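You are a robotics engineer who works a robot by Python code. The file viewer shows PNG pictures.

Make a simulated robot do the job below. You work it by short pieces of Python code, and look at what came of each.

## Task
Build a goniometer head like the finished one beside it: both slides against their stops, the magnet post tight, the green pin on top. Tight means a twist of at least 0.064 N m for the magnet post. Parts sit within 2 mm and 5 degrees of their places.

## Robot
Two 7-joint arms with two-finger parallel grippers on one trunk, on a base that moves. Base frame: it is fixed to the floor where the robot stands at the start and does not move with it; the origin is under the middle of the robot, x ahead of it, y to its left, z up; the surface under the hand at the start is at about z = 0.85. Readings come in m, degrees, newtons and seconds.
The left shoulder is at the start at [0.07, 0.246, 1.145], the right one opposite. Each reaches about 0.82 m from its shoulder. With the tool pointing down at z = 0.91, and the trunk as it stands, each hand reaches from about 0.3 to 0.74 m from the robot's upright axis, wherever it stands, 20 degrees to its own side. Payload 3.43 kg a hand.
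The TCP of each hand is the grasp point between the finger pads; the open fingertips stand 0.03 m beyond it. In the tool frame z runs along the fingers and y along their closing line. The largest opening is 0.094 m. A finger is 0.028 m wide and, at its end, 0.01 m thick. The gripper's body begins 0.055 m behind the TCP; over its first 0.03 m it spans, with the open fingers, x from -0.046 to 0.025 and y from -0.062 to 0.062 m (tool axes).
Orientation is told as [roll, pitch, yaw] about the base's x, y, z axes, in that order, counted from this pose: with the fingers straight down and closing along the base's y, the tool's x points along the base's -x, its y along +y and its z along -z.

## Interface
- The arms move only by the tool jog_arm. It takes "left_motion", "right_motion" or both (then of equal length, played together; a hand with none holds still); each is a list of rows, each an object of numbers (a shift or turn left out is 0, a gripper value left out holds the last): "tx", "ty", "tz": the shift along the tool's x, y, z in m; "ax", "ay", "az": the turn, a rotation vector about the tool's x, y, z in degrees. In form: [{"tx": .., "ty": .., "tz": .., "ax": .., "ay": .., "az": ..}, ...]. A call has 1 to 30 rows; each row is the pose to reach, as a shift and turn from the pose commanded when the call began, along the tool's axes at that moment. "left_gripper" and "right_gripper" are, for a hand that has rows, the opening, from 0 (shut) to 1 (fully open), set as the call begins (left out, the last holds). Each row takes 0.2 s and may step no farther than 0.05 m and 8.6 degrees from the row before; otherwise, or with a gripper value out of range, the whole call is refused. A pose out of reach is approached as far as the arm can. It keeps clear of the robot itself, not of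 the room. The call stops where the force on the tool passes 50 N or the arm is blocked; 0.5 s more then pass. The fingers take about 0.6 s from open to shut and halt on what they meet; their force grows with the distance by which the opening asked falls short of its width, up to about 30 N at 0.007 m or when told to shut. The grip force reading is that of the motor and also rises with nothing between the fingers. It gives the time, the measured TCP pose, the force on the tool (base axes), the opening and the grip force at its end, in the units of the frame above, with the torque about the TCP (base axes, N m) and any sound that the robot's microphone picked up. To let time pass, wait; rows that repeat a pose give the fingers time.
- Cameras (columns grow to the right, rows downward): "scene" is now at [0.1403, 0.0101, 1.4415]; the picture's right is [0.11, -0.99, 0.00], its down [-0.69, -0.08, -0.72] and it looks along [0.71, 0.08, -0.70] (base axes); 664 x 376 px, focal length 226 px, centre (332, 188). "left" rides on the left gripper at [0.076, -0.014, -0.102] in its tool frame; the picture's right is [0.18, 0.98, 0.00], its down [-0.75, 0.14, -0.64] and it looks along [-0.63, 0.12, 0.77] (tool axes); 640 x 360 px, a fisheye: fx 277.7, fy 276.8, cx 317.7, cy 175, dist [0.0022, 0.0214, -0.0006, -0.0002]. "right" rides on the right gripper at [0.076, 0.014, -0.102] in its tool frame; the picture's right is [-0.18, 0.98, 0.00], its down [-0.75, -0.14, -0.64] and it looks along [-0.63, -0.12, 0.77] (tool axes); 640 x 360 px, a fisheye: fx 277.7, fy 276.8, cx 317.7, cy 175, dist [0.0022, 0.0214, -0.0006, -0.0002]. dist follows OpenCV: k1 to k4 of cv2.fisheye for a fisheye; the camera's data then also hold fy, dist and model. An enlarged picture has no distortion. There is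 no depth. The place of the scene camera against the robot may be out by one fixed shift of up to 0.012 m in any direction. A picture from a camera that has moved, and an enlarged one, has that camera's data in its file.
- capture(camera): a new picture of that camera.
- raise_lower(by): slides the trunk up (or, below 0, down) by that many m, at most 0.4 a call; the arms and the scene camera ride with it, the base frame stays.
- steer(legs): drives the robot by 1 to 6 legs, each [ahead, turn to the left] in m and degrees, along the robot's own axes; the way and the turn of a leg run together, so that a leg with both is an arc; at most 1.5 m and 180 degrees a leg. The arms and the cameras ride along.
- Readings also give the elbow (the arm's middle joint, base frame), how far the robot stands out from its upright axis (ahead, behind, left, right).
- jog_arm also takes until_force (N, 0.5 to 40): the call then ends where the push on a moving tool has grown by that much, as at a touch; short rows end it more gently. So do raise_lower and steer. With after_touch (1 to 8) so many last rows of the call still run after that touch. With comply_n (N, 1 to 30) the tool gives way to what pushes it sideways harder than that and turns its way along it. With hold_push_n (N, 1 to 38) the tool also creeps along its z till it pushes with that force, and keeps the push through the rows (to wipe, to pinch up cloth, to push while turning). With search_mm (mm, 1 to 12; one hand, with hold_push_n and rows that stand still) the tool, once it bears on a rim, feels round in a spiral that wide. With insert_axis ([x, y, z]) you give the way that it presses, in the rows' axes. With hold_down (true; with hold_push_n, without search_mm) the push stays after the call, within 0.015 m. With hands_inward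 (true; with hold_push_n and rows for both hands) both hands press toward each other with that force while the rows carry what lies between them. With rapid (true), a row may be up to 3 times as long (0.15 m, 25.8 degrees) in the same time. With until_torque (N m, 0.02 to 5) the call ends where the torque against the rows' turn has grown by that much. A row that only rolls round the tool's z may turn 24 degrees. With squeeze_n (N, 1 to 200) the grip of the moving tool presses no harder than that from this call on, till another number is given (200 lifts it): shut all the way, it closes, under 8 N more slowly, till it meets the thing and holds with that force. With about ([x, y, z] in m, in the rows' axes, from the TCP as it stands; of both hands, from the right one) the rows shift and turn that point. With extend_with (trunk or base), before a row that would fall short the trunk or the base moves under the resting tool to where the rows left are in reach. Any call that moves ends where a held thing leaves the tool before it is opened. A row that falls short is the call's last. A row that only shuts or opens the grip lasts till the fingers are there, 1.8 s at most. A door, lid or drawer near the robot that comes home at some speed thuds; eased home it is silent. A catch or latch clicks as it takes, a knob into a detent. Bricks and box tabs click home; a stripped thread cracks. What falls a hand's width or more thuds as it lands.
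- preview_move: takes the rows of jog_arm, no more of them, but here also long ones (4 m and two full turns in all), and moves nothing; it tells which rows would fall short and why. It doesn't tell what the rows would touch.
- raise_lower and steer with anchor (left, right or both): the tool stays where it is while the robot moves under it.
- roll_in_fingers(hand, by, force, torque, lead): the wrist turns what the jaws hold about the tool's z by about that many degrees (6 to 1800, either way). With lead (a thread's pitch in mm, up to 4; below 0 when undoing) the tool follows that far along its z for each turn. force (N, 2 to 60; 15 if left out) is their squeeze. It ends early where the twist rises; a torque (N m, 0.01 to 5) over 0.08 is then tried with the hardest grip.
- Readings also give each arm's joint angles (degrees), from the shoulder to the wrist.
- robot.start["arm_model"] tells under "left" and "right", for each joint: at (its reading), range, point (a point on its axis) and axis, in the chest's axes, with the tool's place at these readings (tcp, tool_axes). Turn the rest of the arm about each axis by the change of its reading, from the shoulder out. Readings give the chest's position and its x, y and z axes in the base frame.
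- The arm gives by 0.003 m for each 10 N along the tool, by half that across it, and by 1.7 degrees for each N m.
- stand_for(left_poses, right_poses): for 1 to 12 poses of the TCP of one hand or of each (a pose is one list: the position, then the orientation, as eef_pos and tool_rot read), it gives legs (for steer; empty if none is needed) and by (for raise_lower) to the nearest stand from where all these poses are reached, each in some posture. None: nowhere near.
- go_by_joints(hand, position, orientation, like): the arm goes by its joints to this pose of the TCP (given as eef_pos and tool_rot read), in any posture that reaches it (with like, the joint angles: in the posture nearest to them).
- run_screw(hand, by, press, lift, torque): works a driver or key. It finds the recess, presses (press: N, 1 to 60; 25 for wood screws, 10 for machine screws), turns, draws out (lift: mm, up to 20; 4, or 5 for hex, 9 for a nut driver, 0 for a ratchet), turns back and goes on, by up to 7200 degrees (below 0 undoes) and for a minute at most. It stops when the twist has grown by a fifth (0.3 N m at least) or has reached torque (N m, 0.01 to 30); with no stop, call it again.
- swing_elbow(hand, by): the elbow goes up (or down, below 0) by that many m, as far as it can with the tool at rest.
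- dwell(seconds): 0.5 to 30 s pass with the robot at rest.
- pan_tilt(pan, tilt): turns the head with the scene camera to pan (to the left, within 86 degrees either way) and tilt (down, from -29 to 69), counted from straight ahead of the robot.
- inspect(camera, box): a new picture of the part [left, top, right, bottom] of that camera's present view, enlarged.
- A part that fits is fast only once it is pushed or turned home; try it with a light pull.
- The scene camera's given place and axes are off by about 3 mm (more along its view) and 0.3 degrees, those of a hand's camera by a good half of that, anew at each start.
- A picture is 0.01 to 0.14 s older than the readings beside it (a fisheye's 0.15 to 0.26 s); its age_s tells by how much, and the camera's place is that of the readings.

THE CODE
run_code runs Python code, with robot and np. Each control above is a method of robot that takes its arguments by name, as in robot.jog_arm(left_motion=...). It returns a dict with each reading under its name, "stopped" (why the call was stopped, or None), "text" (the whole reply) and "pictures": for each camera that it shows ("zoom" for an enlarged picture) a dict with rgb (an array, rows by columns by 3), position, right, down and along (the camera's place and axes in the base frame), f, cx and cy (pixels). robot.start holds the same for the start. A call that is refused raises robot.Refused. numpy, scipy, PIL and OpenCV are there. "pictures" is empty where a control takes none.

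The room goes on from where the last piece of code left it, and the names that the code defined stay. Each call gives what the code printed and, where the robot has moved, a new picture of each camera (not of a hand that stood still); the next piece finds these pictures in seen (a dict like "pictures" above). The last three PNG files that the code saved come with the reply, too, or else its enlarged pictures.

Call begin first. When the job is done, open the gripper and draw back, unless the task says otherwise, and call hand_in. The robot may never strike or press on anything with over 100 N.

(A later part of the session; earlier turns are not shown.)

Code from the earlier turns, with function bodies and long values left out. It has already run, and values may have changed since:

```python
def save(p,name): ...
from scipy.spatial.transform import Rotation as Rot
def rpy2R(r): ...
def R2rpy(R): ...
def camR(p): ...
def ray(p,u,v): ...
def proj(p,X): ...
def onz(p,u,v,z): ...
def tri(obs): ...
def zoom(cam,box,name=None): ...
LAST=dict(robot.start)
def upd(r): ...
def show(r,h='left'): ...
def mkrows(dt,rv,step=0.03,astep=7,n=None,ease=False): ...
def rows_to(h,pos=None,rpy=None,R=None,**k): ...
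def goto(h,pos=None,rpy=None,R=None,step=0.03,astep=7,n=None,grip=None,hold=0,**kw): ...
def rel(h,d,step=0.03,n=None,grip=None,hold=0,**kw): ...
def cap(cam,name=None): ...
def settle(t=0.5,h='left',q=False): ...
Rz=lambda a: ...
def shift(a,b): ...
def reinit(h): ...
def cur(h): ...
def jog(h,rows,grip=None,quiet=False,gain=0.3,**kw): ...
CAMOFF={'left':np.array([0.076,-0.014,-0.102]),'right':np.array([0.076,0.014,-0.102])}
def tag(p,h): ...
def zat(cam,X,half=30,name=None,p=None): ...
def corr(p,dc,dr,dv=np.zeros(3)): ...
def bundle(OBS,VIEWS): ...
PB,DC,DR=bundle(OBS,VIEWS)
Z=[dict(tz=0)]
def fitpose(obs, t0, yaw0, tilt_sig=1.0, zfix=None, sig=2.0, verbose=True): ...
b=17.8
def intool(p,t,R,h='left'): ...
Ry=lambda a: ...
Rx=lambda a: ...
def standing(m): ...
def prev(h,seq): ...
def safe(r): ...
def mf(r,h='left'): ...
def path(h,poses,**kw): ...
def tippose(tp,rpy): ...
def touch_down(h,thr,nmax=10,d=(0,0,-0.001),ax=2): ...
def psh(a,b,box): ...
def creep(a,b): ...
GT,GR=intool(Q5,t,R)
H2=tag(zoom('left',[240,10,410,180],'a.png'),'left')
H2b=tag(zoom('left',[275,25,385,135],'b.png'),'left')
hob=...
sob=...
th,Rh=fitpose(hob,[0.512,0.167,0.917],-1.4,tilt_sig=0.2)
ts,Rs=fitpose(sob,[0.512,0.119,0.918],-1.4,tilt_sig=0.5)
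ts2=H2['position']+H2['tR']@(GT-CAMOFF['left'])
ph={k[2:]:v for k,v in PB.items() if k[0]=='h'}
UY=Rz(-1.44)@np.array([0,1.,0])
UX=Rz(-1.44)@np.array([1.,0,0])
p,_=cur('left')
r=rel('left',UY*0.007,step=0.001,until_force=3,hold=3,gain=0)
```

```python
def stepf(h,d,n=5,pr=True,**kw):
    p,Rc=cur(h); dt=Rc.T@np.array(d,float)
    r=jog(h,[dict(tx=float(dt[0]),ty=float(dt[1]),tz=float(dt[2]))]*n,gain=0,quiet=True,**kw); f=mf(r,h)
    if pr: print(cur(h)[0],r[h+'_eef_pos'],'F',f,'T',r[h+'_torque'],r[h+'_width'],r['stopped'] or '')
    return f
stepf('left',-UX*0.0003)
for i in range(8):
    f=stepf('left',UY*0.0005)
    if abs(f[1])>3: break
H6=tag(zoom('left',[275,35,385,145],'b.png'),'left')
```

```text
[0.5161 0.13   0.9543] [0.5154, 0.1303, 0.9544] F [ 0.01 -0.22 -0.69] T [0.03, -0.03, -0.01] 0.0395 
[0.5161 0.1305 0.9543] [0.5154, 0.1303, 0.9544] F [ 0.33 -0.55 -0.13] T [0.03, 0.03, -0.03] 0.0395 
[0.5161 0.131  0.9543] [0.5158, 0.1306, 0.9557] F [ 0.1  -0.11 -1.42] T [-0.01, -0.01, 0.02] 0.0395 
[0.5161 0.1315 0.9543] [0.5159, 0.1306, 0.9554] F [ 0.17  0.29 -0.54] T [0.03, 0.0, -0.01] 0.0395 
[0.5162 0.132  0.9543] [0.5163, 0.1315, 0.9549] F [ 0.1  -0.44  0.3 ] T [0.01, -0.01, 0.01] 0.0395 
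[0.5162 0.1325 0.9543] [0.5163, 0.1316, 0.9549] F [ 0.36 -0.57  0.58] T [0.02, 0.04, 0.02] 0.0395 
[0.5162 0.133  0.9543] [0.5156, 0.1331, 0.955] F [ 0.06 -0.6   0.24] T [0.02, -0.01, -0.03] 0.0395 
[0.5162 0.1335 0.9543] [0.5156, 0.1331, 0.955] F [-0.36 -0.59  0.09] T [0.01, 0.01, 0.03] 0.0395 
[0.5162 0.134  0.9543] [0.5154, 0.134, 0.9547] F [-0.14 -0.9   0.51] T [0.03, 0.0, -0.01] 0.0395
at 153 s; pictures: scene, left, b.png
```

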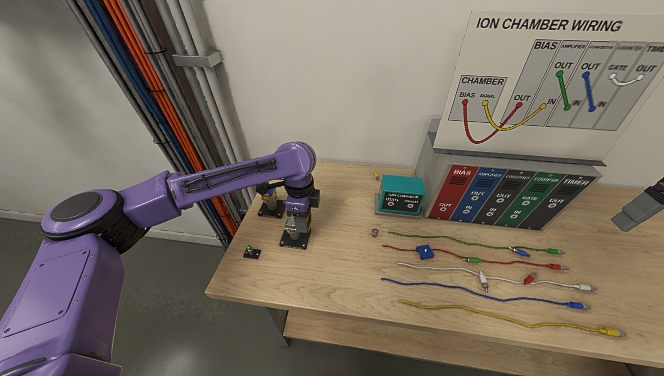

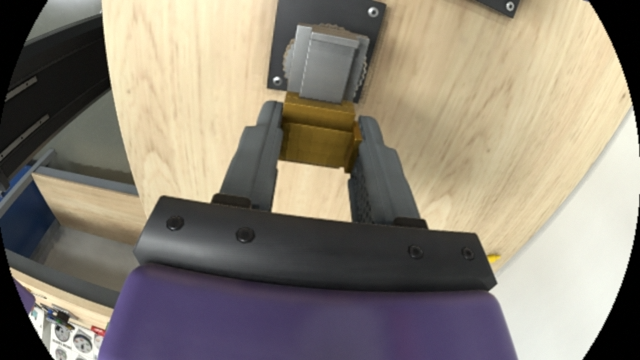

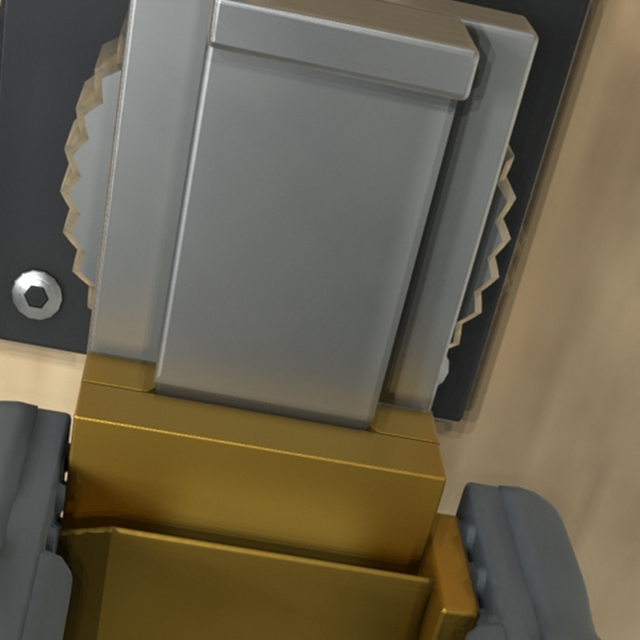

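```python
def slide_in(h,U,L,f,fz0,ymax,thr=6,step=0.002,nmax=30):
    s0=cur(h)[0]@U
    for i in range(nmax):
        s=cur(h)[0]@U-s0
        if s>=ymax: break
        c=L*np.clip((f@L)/4*0.4,-0.4,0.4)*1e-3*(abs(f@L)>0.8)+np.array([0,0,np.clip((f[2]-fz0)/2.2*0.4,-0.4,0.4)*1e-3*(abs(f[2]-fz0)>1.0)])
        f=stepf(h,U*min(step,ymax-s+1e-6)+c,n=4)
        if -(f@U)>thr or LAST['stopped']: break
    return f
f=slide_in('left',UY,UX,f,-0.6,0.028)
H7=tag(zoom('left',[275,35,385,145],'b.png'),'left')
```

```text
[0.5163 0.136  0.9545] [0.5144, 0.1362, 0.9544] F [ 0.02  0.25 -1.52] T [0.01, 0.0, -0.04] 0.0395 
[0.5163 0.138  0.9545] [0.5163, 0.1379, 0.9544] F [-0.36 -0.19 -1.45] T [0.02, -0.01, -0.02] 0.0395 
[0.5164 0.14   0.9545] [0.5162, 0.1391, 0.955] F [-0.34 -0.2  -1.09] T [0.0, 0.01, 0.02] 0.0395 
[0.5164 0.142  0.9545] [0.5158, 0.141, 0.9551] F [-0.25 -0.32 -1.94] T [-0.04, 0.0, 0.03] 0.0395 
[0.5165 0.144  0.9543] [0.516, 0.1432, 0.9539] F [ 0.01 -0.56 -0.49] T [0.03, -0.03, 0.01] 0.0395 
[0.5165 0.146  0.9543] [0.5158, 0.1447, 0.9542] F [-0.13  0.27 -1.57] T [-0.02, -0.01, -0.02] 0.0395 
[0.5166 0.148  0.9543] [0.5153, 0.1468, 0.9546] F [ 0.09 -0.14 -1.65] T [0.0, 0.02, 0.02] 0.0395 
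[0.5166 0.15   0.9541] [0.5166, 0.1496, 0.9547] F [-0.04 -0.33 -1.32] T [0.0, 0.02, 0.0] 0.0395 
[0.5167 0.152  0.9541] [0.5164, 0.151, 0.9532] F [-0.08 -0.33 -0.02] T [0.06, -0.01, -0.02] 0.0395 
[0.5167 0.154  0.9541] [0.5151, 0.1523, 0.9545] F [-0.21 -0.72  0.53] T [0.01, 0.01, 0.0] 0.0395 
[0.5168 0.156  0.9543] [0.5164, 0.1551, 0.9545] F [ 0.13  0.18 -2.03] T [0.03, 0.0, 0.02] 0.0395 
[0.5168 0.158  0.954 ] [0.5161, 0.1582, 0.9544] F [-0.11 -0.41 -0.15] T [-0.02, 0.05, -0.02] 0.0395 
[0.5169 0.16   0.954 ] [0.5162, 0.1587, 0.9541] F [-0.9  -0.24 -1.73] T [0.03, 0.01, 0.0] 0.0395 
[0.5168 0.162  0.9538] [0.5166, 0.162, 0.9541] F [ 0.27 -0.13 -0.38] T [0.03, -0.02, 0.01] 0.0395 
[0.5168 0.162  0.9538] [0.5166, 0.162, 0.9541] F [ 0.16 -0.43  0.23] T [0.01, -0.04, 0.02] 0.0395
at 167 s; pictures: scene, left, b.png
```

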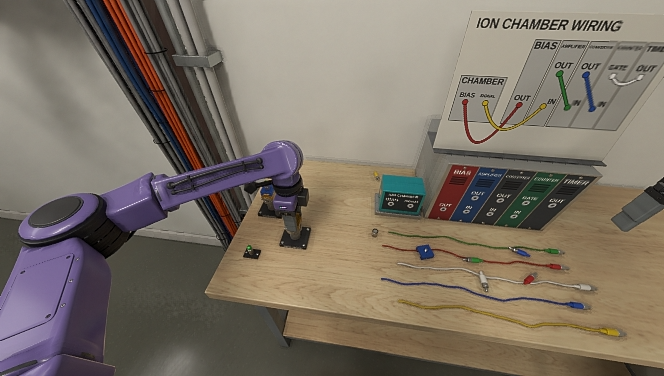

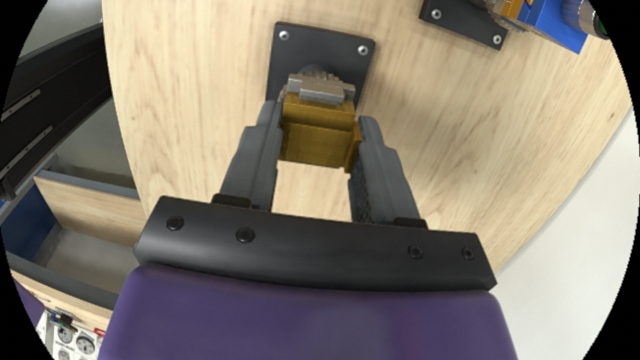

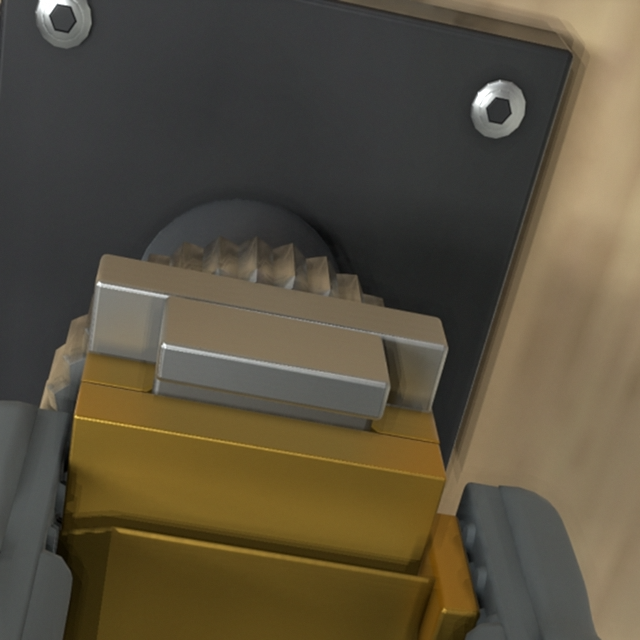

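```python
def snd():
    for l in LAST['text'].split('\n'):
        if any(w in l.lower() for w in('sound','click','thud','crack','hear')): print('   >>',l)
for i in range(12):
    f=stepf('left',UY*0.0007,n=4); snd()
    if -(f@UY)>7: break
H8=tag(zoom('left',[275,35,385,145],'b.png'),'left')
```

```text
[0.5168 0.1627 0.9538] [0.5165, 0.162, 0.9541] F [ 0.29 -0.33  0.14] T [0.02, 0.01, 0.01] 0.0395 
[0.5169 0.1634 0.9538] [0.5168, 0.1624, 0.9541] F [-0.1  -0.61  0.24] T [0.01, 0.02, -0.01] 0.0395 
[0.5169 0.1641 0.9538] [0.5169, 0.1643, 0.954] F [ 0.09 -0.71  0.12] T [0.03, 0.05, -0.01] 0.0395 
[0.5169 0.1648 0.9538] [0.5179, 0.166, 0.9544] F [-0.08 -0.44  0.74] T [0.03, 0.01, 0.0] 0.0395 
[0.5169 0.1655 0.9538] [0.5179, 0.1661, 0.9544] F [ 0.11 -0.82  0.2 ] T [0.04, -0.01, -0.02] 0.0395 
[0.5169 0.1662 0.9538] [0.5178, 0.1663, 0.9545] F [ 0.23 -1.85 -0.1 ] T [-0.05, -0.04, -0.01] 0.0395 
[0.5169 0.1669 0.9538] [0.5178, 0.1664, 0.9545] F [ 1.08 -4.63 -0.15] T [-0.07, -0.01, -0.03] 0.0395 
[0.517  0.1676 0.9538] [0.5178, 0.1664, 0.9545] F [ 0.45 -5.08  0.1 ] T [-0.08, -0.04, -0.05] 0.0395 
[0.517  0.1683 0.9538] [0.5177, 0.1665, 0.9545] F [ 1.18 -6.03 -0.12] T [-0.15, -0.04, -0.04] 0.0395 
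[0.517  0.169  0.9538] [0.5177, 0.1665, 0.9546] F [ 1.57 -8.22 -0.61] T [-0.18, -0.04, -0.07] 0.0395
at 176 s; pictures: scene, left, b.png
```

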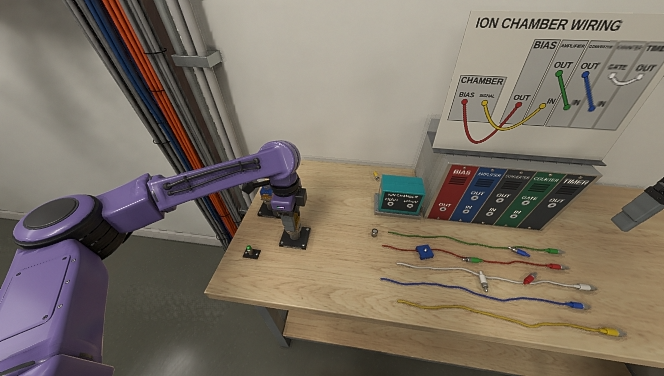

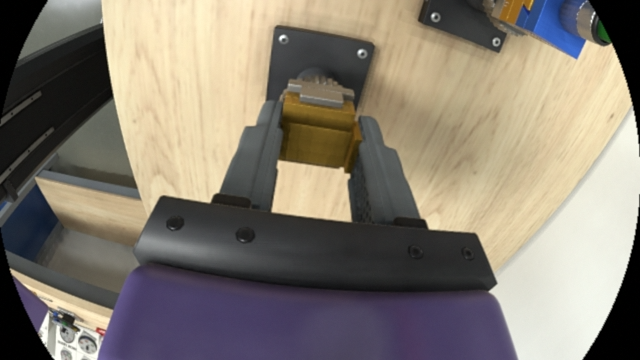

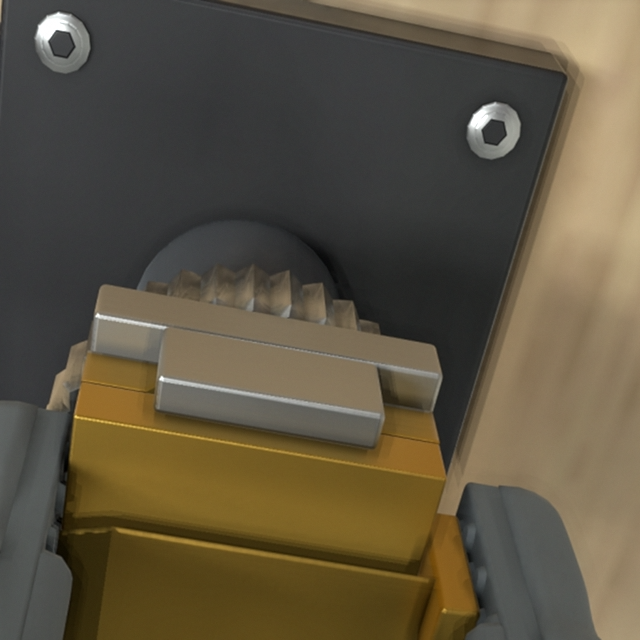

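```python
f=stepf('left',-UY*0.0018,n=4)
f=stepf('left',-UY*0.0003,n=4)
ZOR=0.9544
jog('left',Z*5,grip=0.62,gain=0)
H9=tag(zoom('left',[275,35,385,145],'a.png'),'left')
safe(rel('left',[0,0,0.04],step=0.008,hold=1))
safe(goto('left',[0.49,0.15,1.01],[0,0,-45],step=0.015))
safe(goto('left',[0.48,0.168,1.0],[0,0,-1.44],step=0.015,hold=2))
B1=zat('left',[0.514,0.167,0.935],45,'b.png')
```

```text
[0.5169 0.1672 0.9538] [0.5177, 0.1664, 0.9545] F [ 1.35 -6.39 -0.61] T [-0.12, -0.02, -0.05] 0.0395 
[0.5169 0.1669 0.9538] [0.5176, 0.1664, 0.9545] F [ 0.96 -4.91 -0.51] T [-0.12, -0.01, -0.08] 0.0395 
t 179.2 pos [0.5167, 0.166, 0.9544] rot [-0.1, -0.4, -91.7] F [-0.5, 0.7, -0.1] T [-0.04, 0.02, -0.03] w 0.0587 g 0.1 stop None
     est [0.5169 0.1669 0.9538] [  0.1   0.  -91.3]
t 180.7 pos [0.5169, 0.1677, 0.9934] rot [-0.1, 0.3, -91.6] F [0.4, -0.6, 0.4] T [0.01, 0.03, -0.02] w 0.0587 g 0.2 stop None
     est [0.5169 0.1671 0.9937] [ -0.02   0.18 -91.48]
t 182.7 pos [0.4884, 0.1495, 1.011] rot [0.4, -0.1, -45.3] F [-0.7, 0.5, -0.7] T [0.0, 0.0, 0.01] w 0.0587 g 0.0 stop None
     est [0.4895 0.1498 1.0103] [  0.24  -0.06 -45.18]
t 184.6 pos [0.4803, 0.1667, 1.0] rot [-0.1, 0.0, -1.2] F [-0.1, 0.4, 0.2] T [-0.01, 0.01, 0.02] w 0.0587 g 0.0 stop None
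     est [0.4801 0.1676 1.    ] [-0.06 -0.   -1.3 ]
at 185 s; pictures: scene, left, a.png, b.png
```

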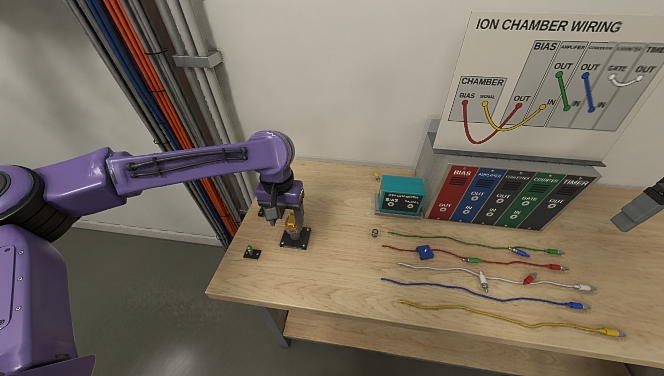

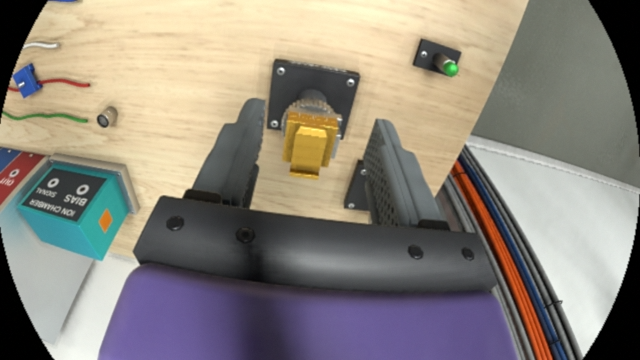

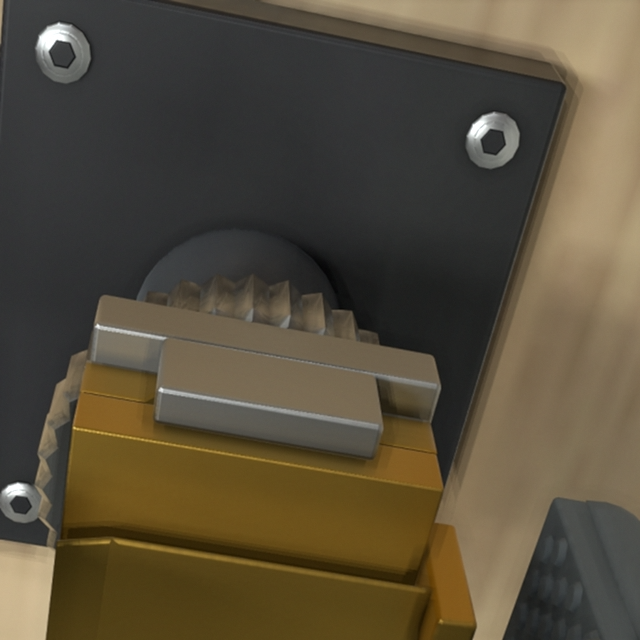

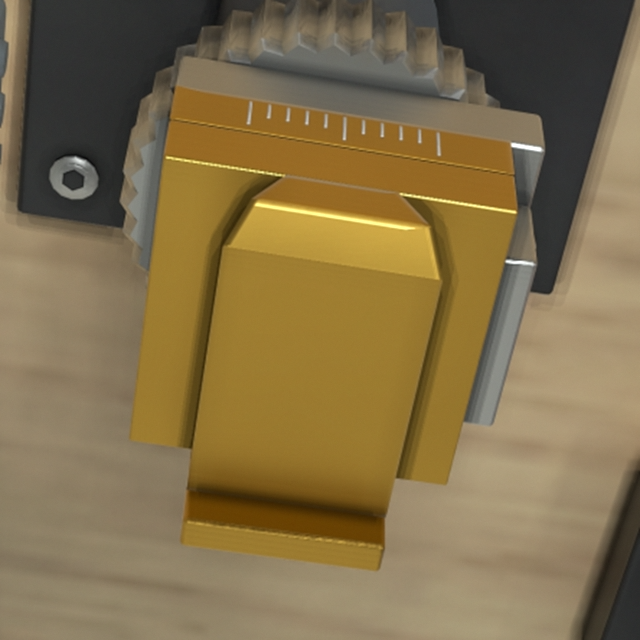

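```python
prev('left',[([0.48,0.0,1.0],rpy2R([0,0,-60])),([0.507,-0.217,0.95],rpy2R([0,0,-70])),([0.507,-0.217,0.885],rpy2R([0,0,-70]))])
reinit('right')
prev('right',[([0.49,0.0,1.0],rpy2R([0,0,0])),([0.47,0.167,0.97],rpy2R([0,0,0])),([0.516,0.167,0.97],rpy2R([0,0,0]))])
safe(goto('left',[0.42,0.25,1.08],[0,0,-1.44],step=0.02))
safe(goto('right',[0.47,-0.25,1.02],[0,0,0],step=0.03))
safe(goto('right',[0.485,-0.225,0.94],[0,0,10],step=0.02,hold=2))
print(LAST['text'])
BL1=zat('right',[0.507,-0.217,0.86],50,'a.png')
```

```text
left hand would fall short: row 2, 3 (row 2: joint 2 at its end (1 is at the shoulder); short by 0.037 m and 2.0 degrees; no clear posture reaches the last pose from here; it does with the base 0.1 m ahead and 0.0 to the left; it does with the tool turned by [-13.0, -27.0, 0.0] degrees about the base axes; with extend_with the robot looks for a place from which the rows are in reach)
right hand would fall short: row 2, 3 (row 2: the arm would meet the robot's body; short by 0.091 m and 0.0 degrees; no clear posture reaches the last pose from here; it does with the base 0.2 m ahead and 0.0 to the left; with extend_with the robot looks for a place from which the rows are in reach)
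t 186.5 pos [0.4204, 0.2512, 1.0793] rot [-0.1, 0.0, -1.2] F [0.1, -0.6, -0.9] T [0.0, 0.04, 0.01] w 0.0587 g 0.1 stop None
     est [0.4201 0.2504 1.0798] [-0.06 -0.   -1.3 ]
t 189.3 pos [0.4695, -0.2494, 1.0192] rot [-0.1, 0.0, -0.1] F [-0.2, 1.2, -0.2] T [-0.01, -0.01, -0.01] w 0.0941 g 0.0 stop None
     est [ 0.4698 -0.2498  1.0198] [-0.06  0.   -0.06]
t 190.8 pos [0.4831, -0.2249, 0.94] rot [-0.1, 0.0, 10.0] F [-1.2, -1.0, 0.4] T [-0.01, -0.01, 0.02] w 0.0941 g 0.0 stop None
     est [ 0.4844 -0.225   0.94  ] [-0.06  0.   10.  ]
clock: 190.8
left_eef_pos: [0.4204, 0.2512, 1.0793]
left_tool_rot: [-0.1, 0.0, -1.2]
left_wrist_force: [0.2, 0.3, -0.3]
left_mean force: [0.28, -0.16, -0.12]
left_torque: [0.01, 0.0, 0.01]
left_width: 0.0587
left_grasp_force: 0.0
left_joint angles: [127.5, 64.8, 70.0, 119.0, -30.6, -116.8, 90.2]
left_elbow: [0.194, 0.4972, 1.2296]
right_eef_pos: [0.4831, -0.2249, 0.94]
right_tool_rot: [-0.1, 0.0, 10.0]
right_wrist_force: [-1.2, -1.0, 0.4]
right_mean force: [0.42, 0.57, -0.23]
right_torque: [-0.01, -0.01, 0.02]
right_width: 0.0941
right_grasp_force: 0.0
right_joint angles: [146.8, -11.5, -3.4, 108.5, 30.0, -46.1, -8.5]
right_elbow: [0.2502, -0.1882, 1.3691]
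right joints allow a turn about the tool's z of: [20.0, -240.0]
trunk travel left (down, up): [-0.727, 0.113]
robot x, y, heading: [0.0005, 0.0025, -0.2]
stands out: [0.536, 0.272, 0.569, 0.31]
chest position: [0.0008, -0.0005, 1.1484]
chest axes: [[1.0, 0.0, -0.0001], [0.0, 1.0, -0.0001], [0.0001, 0.0001, 1.0]]
head pan, tilt: [6.5, 44.1]
at 191 s; pictures: scene, right, left, a.png
```

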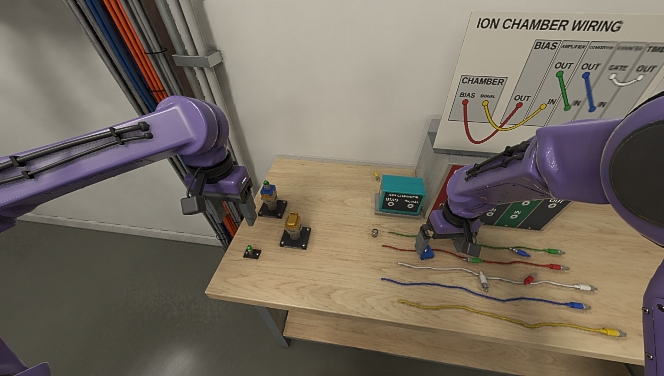

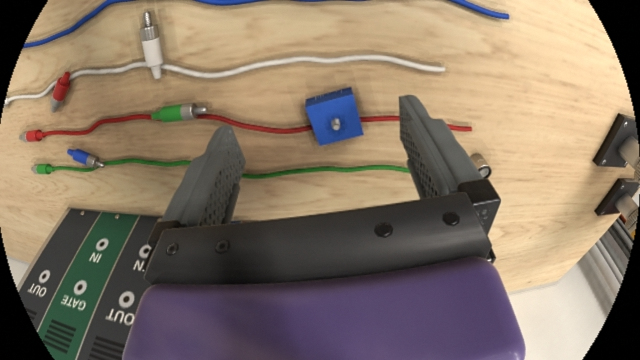

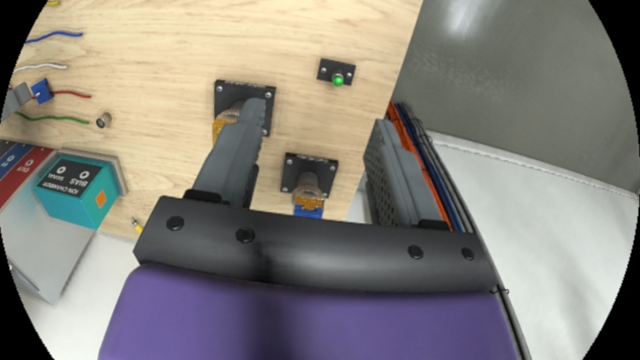

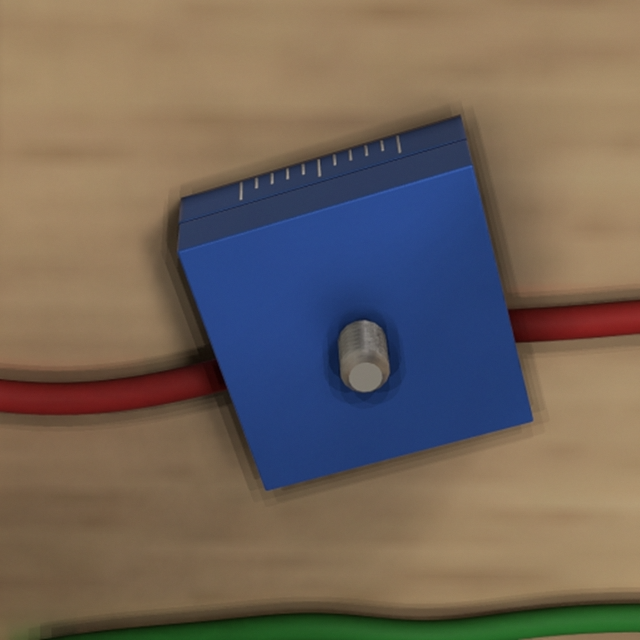

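```python
safe(goto('right',[0.50,-0.23,0.96],[0,0,60],step=0.02,grip=0.56))
safe(goto('right',[0.512,-0.235,0.935],[0,0,107],step=0.02,hold=2))
BL2=zat('right',[0.507,-0.217,0.86],50,'a.png')
```

```text
t 192.8 pos [0.4983, -0.2304, 0.9595] rot [-0.1, 0.0, 60.3] F [0.8, -0.6, -0.1] T [0.01, 0.05, -0.01] w 0.0528 g 0.0 stop None
     est [ 0.4995 -0.2301  0.9598] [-0.06 -0.   60.18]
t 194.8 pos [0.5116, -0.2352, 0.9355] rot [0.2, 0.0, 107.1] F [-0.2, 0.1, -0.1] T [-0.02, 0.02, 0.01] w 0.0528 g 0.1 stop None
     est [ 0.5119 -0.2351  0.9352] [  0.12   0.   107.06]
at 195 s; pictures: scene, right, a.png
```

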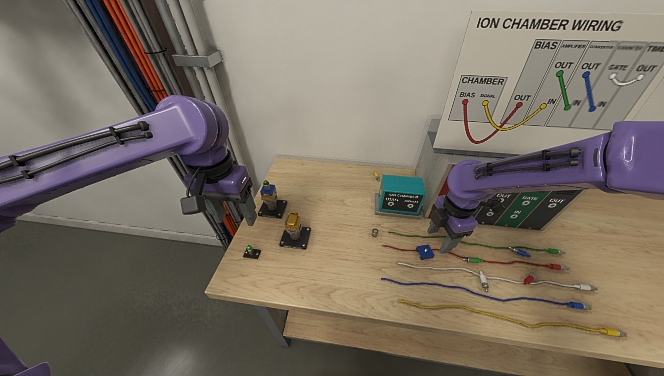

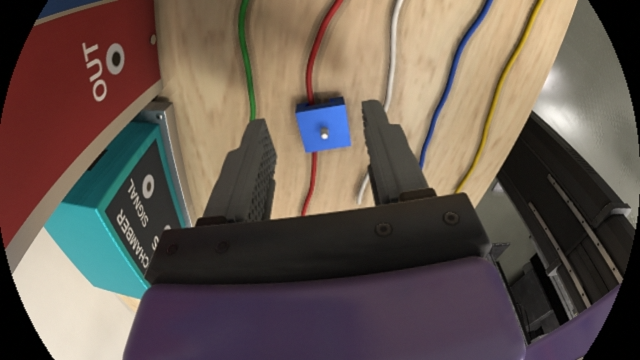

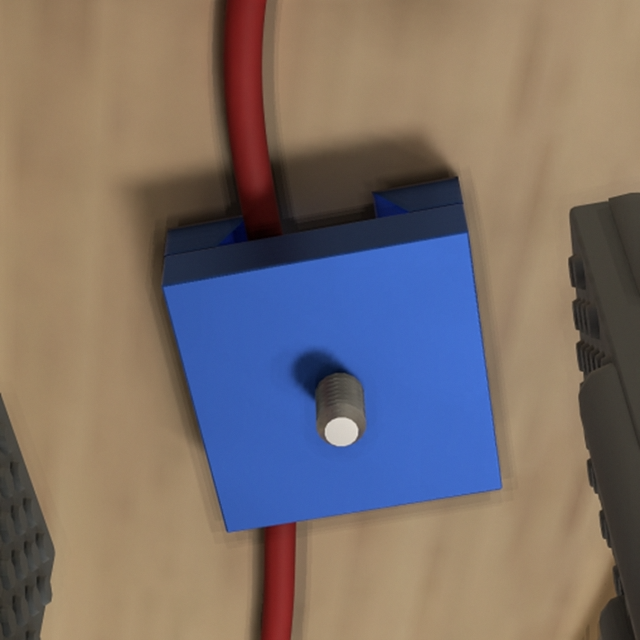

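```python
bp={'tf-':((180,254),(468,232)),'tf+':((473,166),(501,488)),'tb-':((267,490),(164,287)),'tb+':((533,420),(227,531)),'bf-':((183,198),(458,176)),'stud':((365,376),(342,431))}
P={}
for k,(a,b_) in bp.items(): P[k],e=tri([(BL1,*a),(BL2,*b_)]); print(k,P[k],e)
c=np.mean([P[k] for k in ['tf-','tf+','tb-','tb+']],0)
d=P['tb-']+P['tb+']-P['tf-']-P['tf+']; yaw=np.degrees(np.arctan2(d[1],d[0])); print(c,yaw)
for k in P: print(k,(Rz(yaw).T@(P[k]-c)*1000).round(1))
for v in(BL1,BL2): print(v['tR'].T@(v['position']-v['tcp']))
BC,BYAW=c,yaw
safe(goto('right',[c[0],c[1],0.91],[0,0,90+yaw],step=0.01,hold=2))
BL3=zat('right',c,60,'a.png')
```

```text
tf- [ 0.493  -0.2337  0.8647] [0.53, 0.53]
tf+ [ 0.4828 -0.2003  0.8646] [0.4, 0.4]
tb- [ 0.5262 -0.2235  0.8647] [0.28, 0.28]
tb+ [ 0.5162 -0.1902  0.8644] [0.24, 0.24]
bf- [ 0.4929 -0.2338  0.8498] [0.46, 0.46]
stud [ 0.5045 -0.2121  0.8734] [0.27, 0.27]
[ 0.5046 -0.2119  0.8646] 16.939553452911937
tf- [-17.4 -17.4   0.1]
tf+ [-17.4  17.4  -0. ]
tb- [ 17.3 -17.4   0.1]
tb+ [17.5 17.4 -0.1]
bf- [-17.5 -17.5 -14.8]
stud [-0.1 -0.1  8.8]
[ 0.077   0.0147 -0.1027]
[ 0.0783  0.0143 -0.1022]
t 196.0 pos [0.5055, -0.2113, 0.9088] rot [0.4, 0.1, 106.8] F [0.2, 0.5, -0.5] T [-0.01, -0.01, 0.02] w 0.0528 g 0.1 stop None
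     est [ 0.5048 -0.2117  0.9096] [  0.24   0.06 106.86]
at 196 s; pictures: scene, right, a.png
```

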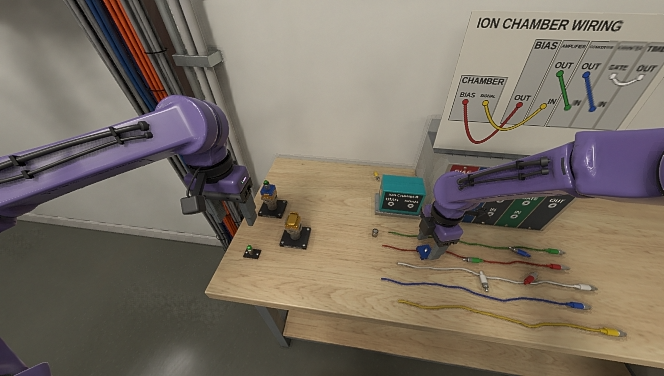

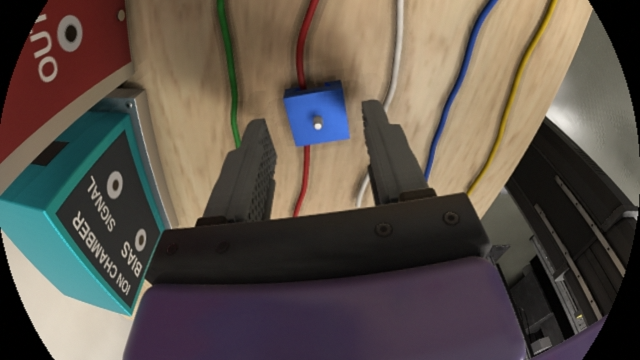

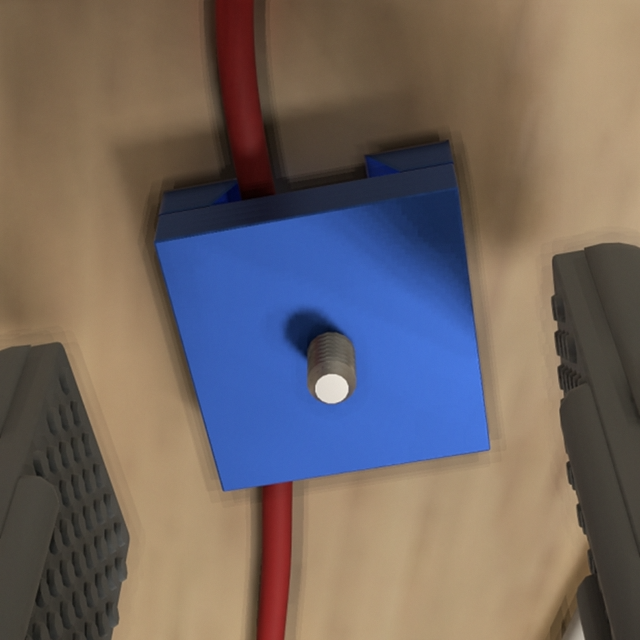

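```python
p=cap('right')
for uv in[(393,90),(388,108),(362,195),(235,110),(237,140),(305,150),(301,85)]:
    X=onz(p,*uv,0.8525); print(uv,(Rz(BYAW).T@(X-BC)*1000).round(1))
safe(goto('right',[BC[0],BC[1],0.899],[0,0,90+BYAW],step=0.005,grip=0.49,hold=1))
safe(goto('right',[BC[0],BC[1],0.8845],[0,0,90+BYAW],step=0.003,until_force=4,hold=1))
G1=zoom('right',[250,70,390,210],'a.png')
jog('right',Z*2,grip=0.0,squeeze_n=6)
jog('right',Z*4,grip=0.0,squeeze_n=200)
ZB=cur('right')[0][2]
G2=zoom('right',[250,70,390,210])
safe(rel('right',[0,0,0.009],step=0.002,hold=2))
r=settle(2.0,'right',q=True); print('weight',mf(r,'right'))
G3=zoom('right',[250,70,390,210],'b.png')
```

```text
(393, 90) [-49.4  -5.2 -12.1]
(388, 108) [-45.5   7.  -12.1]
(362, 195) [-21.9  81.1 -12.1]
(235, 110) [ 51.7 -10.3 -12.1]
(237, 140) [ 58.3  12.1 -12.1]
(305, 150) [ 13.7  29.8 -12.1]
(301, 85) [  6.1 -17.8 -12.1]
t 197.1 pos [0.5044, -0.2128, 0.8994] rot [-0.2, -0.4, 107.0] F [0.3, 0.4, -0.8] T [-0.03, -0.01, 0.02] w 0.0455 g 0.0 stop None
     est [ 0.5045 -0.2122  0.8991] [ -0.12  -0.24 106.98]
t 198.6 pos [0.5053, -0.2122, 0.8853] rot [-0.1, 0.0, 107.1] F [-0.4, 0.1, 1.6] T [0.0, -0.02, 0.02] w 0.0455 g 0.0 stop None
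     est [ 0.5048 -0.212   0.8847] [ -0.06  -0.   107.04]
t 199.7 pos [0.5056, -0.2121, 0.8851] rot [-0.1, 0.1, 107.1] F [0.2, 0.5, 0.7] T [-0.04, 0.01, -0.01] w 0.0359 g 6.7 stop None
     est [ 0.505  -0.212   0.8848] [ -0.08   0.06 107.07]
t 200.6 pos [0.5057, -0.2121, 0.8851] rot [0.0, 0.1, 107.1] F [-0.4, -0.2, 0.3] T [-0.02, 0.0, -0.01] w 0.035 g 28.4 stop None
     est [ 0.5052 -0.2121  0.8849] [ -0.03   0.08 107.09]
t 202.1 pos [0.5045, -0.2121, 0.8929] rot [-0.1, 0.0, 107.1] F [0.1, -0.4, -0.2] T [-0.02, -0.01, 0.02] w 0.035 g 28.1 stop None
     est [ 0.505  -0.2121  0.8936] [ -0.07   0.03 107.1 ]
weight [ 0.06  0.07 -0.54]
at 204 s; pictures: scene, right, a.png, b.png
```

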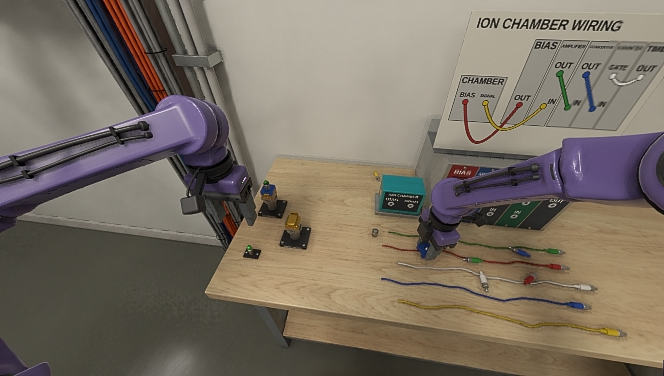

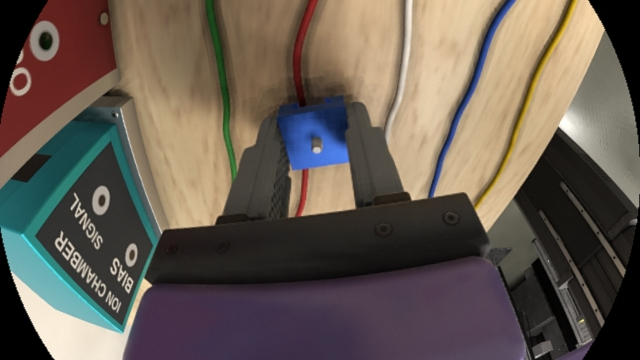

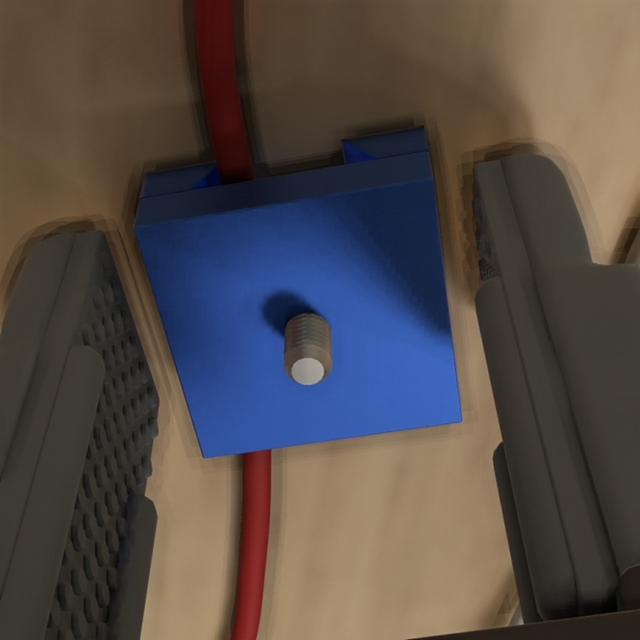

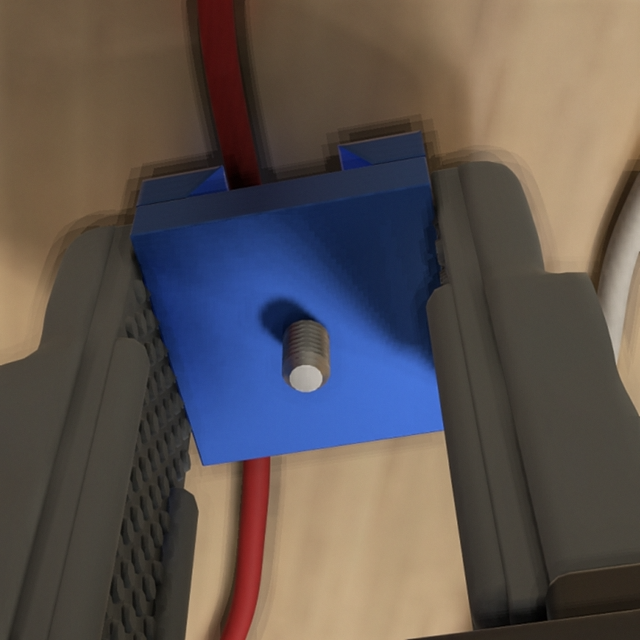

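```python
prev('right',[([0.48,-0.10,0.90],rpy2R([0,0,140])),([0.45,-0.02,0.90],rpy2R([0,0,178.6])),([0.45,-0.02,0.884],rpy2R([0,0,178.6]))])
safe(rel('right',[0,0,0.008],step=0.004))
safe(goto('right',[0.475,-0.11,0.901],[0,0,140],step=0.008,astep=3))
safe(goto('right',[0.45,-0.02,0.901],[0,0,178.6],step=0.008,astep=3))
G4=zoom('right',[250,70,390,210],'b.png')
safe(goto('right',[0.45,-0.02,0.888],[0,0,178.6],step=0.003,until_force=4,hold=1))
r=touch_down('right',1.0)
```

```text
every row is in reach
t 204.9 pos [0.5027, -0.2121, 0.9017] rot [0.0, 0.1, 107.1] F [0.0, -0.2, -0.7] T [0.0, 0.0, -0.01] w 0.035 g 28.6 stop None
     est [ 0.5043 -0.2121  0.9016] [ -0.03   0.07 107.1 ]
t 208.3 pos [0.4748, -0.1105, 0.9] rot [0.0, 0.1, 139.7] F [1.1, 0.7, -1.7] T [-0.01, 0.01, 0.03] w 0.035 g 28.6 stop None
     est [ 0.4749 -0.1102  0.9007] [  0.     0.06 139.82]
t 211.3 pos [0.449, -0.0205, 0.9023] rot [-0.2, 0.1, 178.6] F [-0.2, -0.3, -0.1] T [0.02, 0.01, -0.01] w 0.035 g 28.1 stop None
     est [ 0.4497 -0.0202  0.9014] [ -0.12   0.06 178.6 ]
t 212.8 pos [0.4508, -0.0207, 0.8875] rot [-0.2, 0.0, 178.6] F [0.0, -0.8, -0.3] T [0.02, -0.03, 0.06] w 0.035 g 28.1 stop None
     est [ 0.4502 -0.0202  0.8879] [ -0.12   0.   178.6 ]
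0 [ 0.4502 -0.0202  0.8869] [0.4511, -0.0204, 0.8871] [ 0.    0.04 -0.32] [0.01, 0.04, -0.01] 
1 [ 0.4502 -0.0202  0.8859] [0.4507, -0.0196, 0.8854] [ 0.33  0.15 -0.6 ] [-0.02, 0.0, 0.01] 
2 [ 0.4502 -0.0202  0.8849] [0.4507, -0.0196, 0.8854] [ 0.39 -0.11 -0.18] [0.0, 0.0, -0.03] 
3 [ 0.4502 -0.0202  0.8839] [0.451, -0.0199, 0.8853] [-0.28  0.24 -0.62] [0.0, -0.02, 0.0] 
4 [ 0.4502 -0.0202  0.8829] [0.451, -0.0198, 0.8852] [ 0.   -0.07  2.54] [-0.1, -0.04, 0.03]
at 217 s; pictures: scene, right, b.png
```

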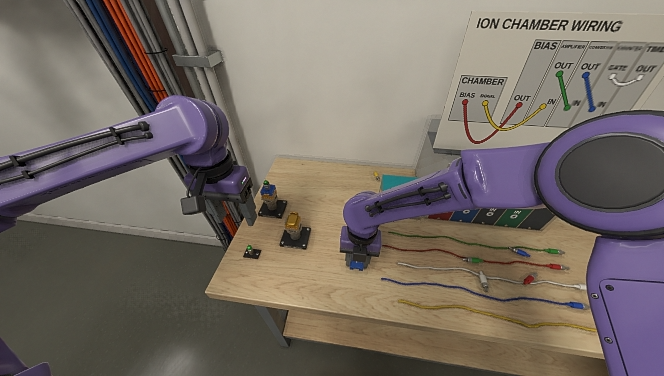

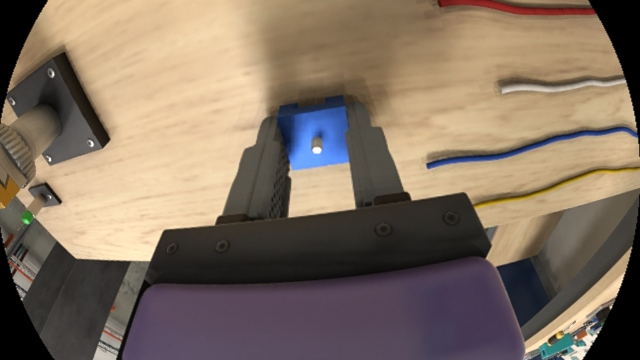

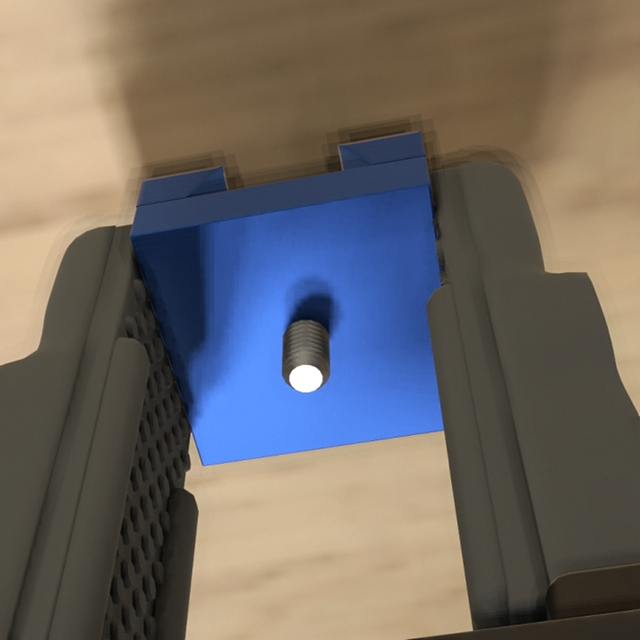

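```python
stepf('right',[0,0,0.001],n=2)
jog('right',Z*4,grip=0.55,gain=0)
safe(rel('right',[0,0,0.05],step=0.01))
safe(goto('right',[0.42,-0.2,1.03],[0,0,140],step=0.025))
safe(goto('right',[0.40,-0.36,1.06],[0,0,90],step=0.025))
prev('left',[([0.42,0.15,1.08],rpy2R([0,0,-90])),([0.44,0.05,1.05],rpy2R([0,0,-150])),([0.45,-0.02,0.95],rpy2R([0,0,-181.4])),([0.45,-0.02,0.884],rpy2R([0,0,-181.4]))])
safe(goto('left',[0.42,0.15,1.08],[0,0,-90],step=0.025))
safe(goto('left',[0.455,0.0,1.0],[0,0,-181.4],step=0.025))
safe(goto('left',[0.455,-0.02,0.92],[0,0,-181.4],step=0.015,hold=2,grip=0.56))
print(LAST['text'])
BL4=zat('left',[0.45,-0.02,0.86],50,'a.png')
```

```text
[ 0.4502 -0.0202  0.8839] [0.451, -0.0198, 0.8852] F [-0.6 -1.   1.1] T [-0.05, -0.03, -0.03] 0.035 
t 219.0 pos [0.4512, -0.0197, 0.8851] rot [-0.2, 0.1, 178.6] F [0.1, -0.3, 0.8] T [0.01, 0.01, -0.04] w 0.0511 g 0.1 stop None
     est [ 0.4502 -0.0202  0.8839] [ -0.12   0.   178.6 ]
t 220.5 pos [0.4489, -0.02, 0.9354] rot [-0.2, 0.1, 178.6] F [0.9, 0.5, 0.5] T [-0.03, -0.02, 0.01] w 0.0511 g 0.2 stop None
     est [ 0.4498 -0.0201  0.9343] [ -0.17   0.06 178.6 ]
t 222.9 pos [0.4198, -0.1996, 1.0308] rot [0.1, -0.2, 140.0] F [0.5, 0.0, 0.6] T [-0.01, -0.01, 0.0] w 0.0511 g 0.1 stop None
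     est [ 0.4199 -0.1999  1.0302] [  0.06  -0.12 140.  ]
t 225.1 pos [0.4012, -0.3601, 1.0614] rot [-0.3, 0.1, 89.9] F [0.7, 0.3, 0.5] T [-0.02, 0.04, 0.01] w 0.0511 g 0.0 stop None
     est [ 0.4004 -0.36    1.0604] [-0.18  0.06 89.94]
left hand would fall short: row 3, 4 (row 3: the arm would meet the robot's body; short by 0.022 m and 60.0 degrees; another posture of the arm reaches the last pose; with extend_with the robot looks for a place from which the rows are in reach)
t 228.2 pos [0.4203, 0.1497, 1.0796] rot [-0.1, 0.0, -90.1] F [0.1, -0.5, -0.4] T [0.0, 0.02, 0.0] w 0.0587 g 0.1 stop None
     est [0.4201 0.1499 1.0799] [ -0.06   0.   -90.06]
t 231.6 pos [0.4539, -0.0001, 1.0011] rot [0.0, -0.2, 178.5] F [0.1, 0.3, 0.8] T [0.01, -0.01, 0.01] w 0.0587 g 0.0 stop None
     est [ 0.4547 -0.      1.0003] [ -0.    -0.12 178.54]
t 233.3 pos [0.4551, -0.0197, 0.9214] rot [0.0, -0.2, 178.5] F [0.1, 0.7, -0.4] T [0.0, 0.0, 0.03] w 0.0525 g 0.1 stop None
     est [ 0.455  -0.0199  0.9204] [ -0.    -0.12 178.54]
clock: 233.3
left_eef_pos: [0.4551, -0.0197, 0.9214]
left_tool_rot: [0.0, -0.2, 178.5]
left_wrist_force: [0.1, 0.7, -0.4]
left_mean force: [0.45, -0.22, -0.24]
left_torque: [0.0, 0.0, 0.03]
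left_width: 0.0525
left_grasp_force: 0.1
left_joint angles: [71.1, 14.8, 104.4, 93.9, -63.9, -124.8, -62.5]
left_elbow: [0.3447, 0.2959, 1.0593]
right_eef_pos: [0.4013, -0.3601, 1.0612]
right_tool_rot: [-0.2, 0.1, 89.9]
right_wrist_force: [-0.9, -0.6, -0.3]
right_mean force: [-0.11, 0.19, -0.25]
right_torque: [-0.03, -0.01, -0.01]
right_width: 0.0511
right_grasp_force: 0.0
right_joint angles: [169.5, 77.3, 23.6, 120.3, -34.2, -115.9, -16.5]
right_elbow: [0.1101, -0.5255, 1.2193]
left joints allow a turn about the tool's z of: [120.0, -290.0]
trunk travel left (down, up): [-0.727, 0.113]
robot x, y, heading: [0.0005, 0.0025, -0.2]
stands out: [0.56, 0.272, 0.357, 0.6]
chest position: [0.0007, -0.0015, 1.1464]
chest axes: [[1.0, 0.0, -0.0002], [0.0, 1.0, 0.0002], [0.0002, -0.0002, 1.0]]
head pan, tilt: [6.5, 44.1]
at 233 s; pictures: scene, right, left, a.png
```

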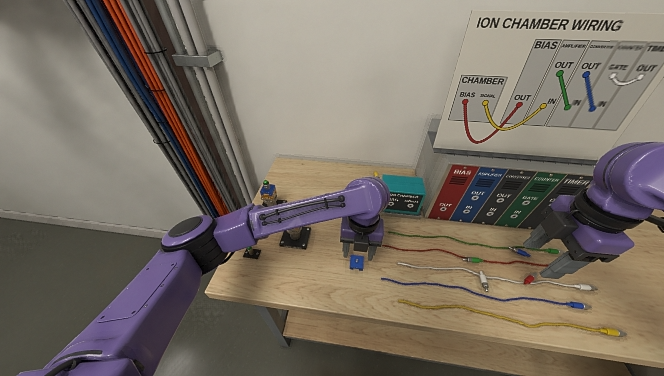

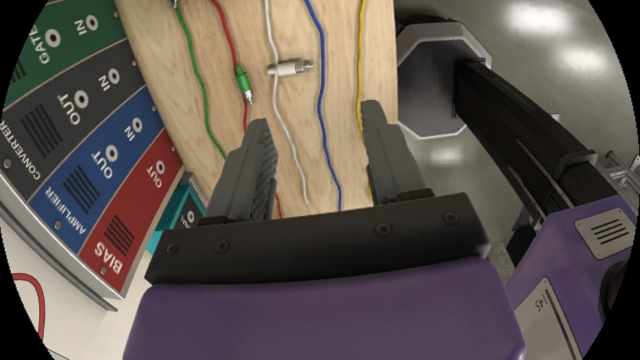

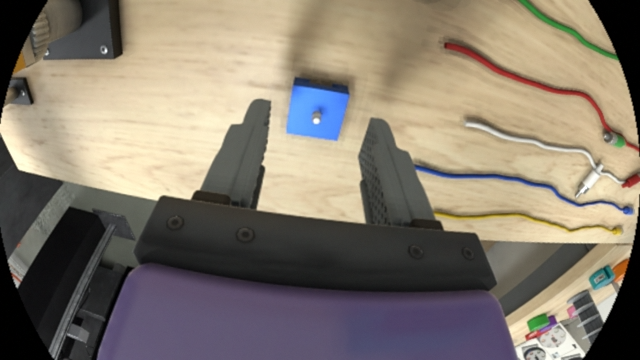

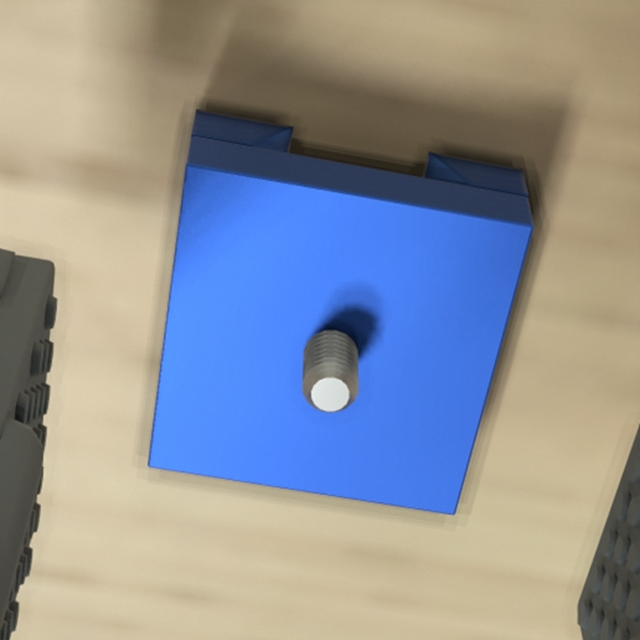

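```python
ob=[((b,b,15),187,166),((b,-b,15),532,226),((-b,b,15),148,466),((-b,-b,15),455,514),((b,b,0),197,110),((b,-b,0),523,170),((0,0,24),329,394)]
t,R=fitpose([(BL4,*o) for o in ob],[0.45,-0.02,0.85],-1.4,tilt_sig=0.5)
t,R=fitpose([(BL4,*o) for o in ob],[0.45,-0.02,0.85],-1.4,tilt_sig=0.5,zfix=0.850)
print(BL4['tR'].T@(BL4['position']-BL4['tcp']))
yw=Rot.from_matrix(R).as_euler('xyz',degrees=True)[2]
r=upd(robot.swing_elbow(hand='left',by=0.12)); show(r); print(r['left_elbow'],r['left_joint angles'])
safe(goto('left',[t[0],t[1],0.895],[0,0,180+yw],step=0.008,hold=1))
safe(goto('left',[t[0],t[1],0.883],[0,0,180+yw],step=0.003,until_force=4,hold=1))
print(LAST['left_elbow'])
G1=zoom('left',[250,70,390,210],'a.png')
```

```text
fit [449.74 -20.69 847.74  -0.22  -0.2   -1.12] rms 0.44
fit [450.75 -20.51 849.93  -0.14  -0.26  -1.15] rms 1.02
[ 0.077  -0.0137 -0.1032]
t 234.6 pos [0.4552, -0.0207, 0.9206] rot [0.1, -0.1, 178.5] F [0.0, 0.2, -0.1] T [-0.02, 0.04, 0.01] w 0.0525 g 0.1 stop None
[0.3553, 0.2971, 1.1693] [96.4, 15.4, 77.9, 94.2, -55.8, -94.9, -75.2]
t 235.9 pos [0.4511, -0.02, 0.8938] rot [0.0, 0.1, 179.0] F [0.5, 0.2, -1.0] T [-0.01, 0.01, 0.0] w 0.0525 g 0.0 stop None
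     est [ 0.4509 -0.0204  0.8946] [ -0.     0.06 178.94]
t 237.2 pos [0.4506, -0.0207, 0.8828] rot [0.0, 0.1, 179.0] F [0.3, 0.5, -0.7] T [0.0, -0.03, 0.0] w 0.0525 g 0.0 stop None
     est [ 0.4507 -0.0206  0.8829] [ -0.     0.06 178.94]
[0.3577, 0.2917, 1.1553]
at 237 s; pictures: scene, left, a.png
```

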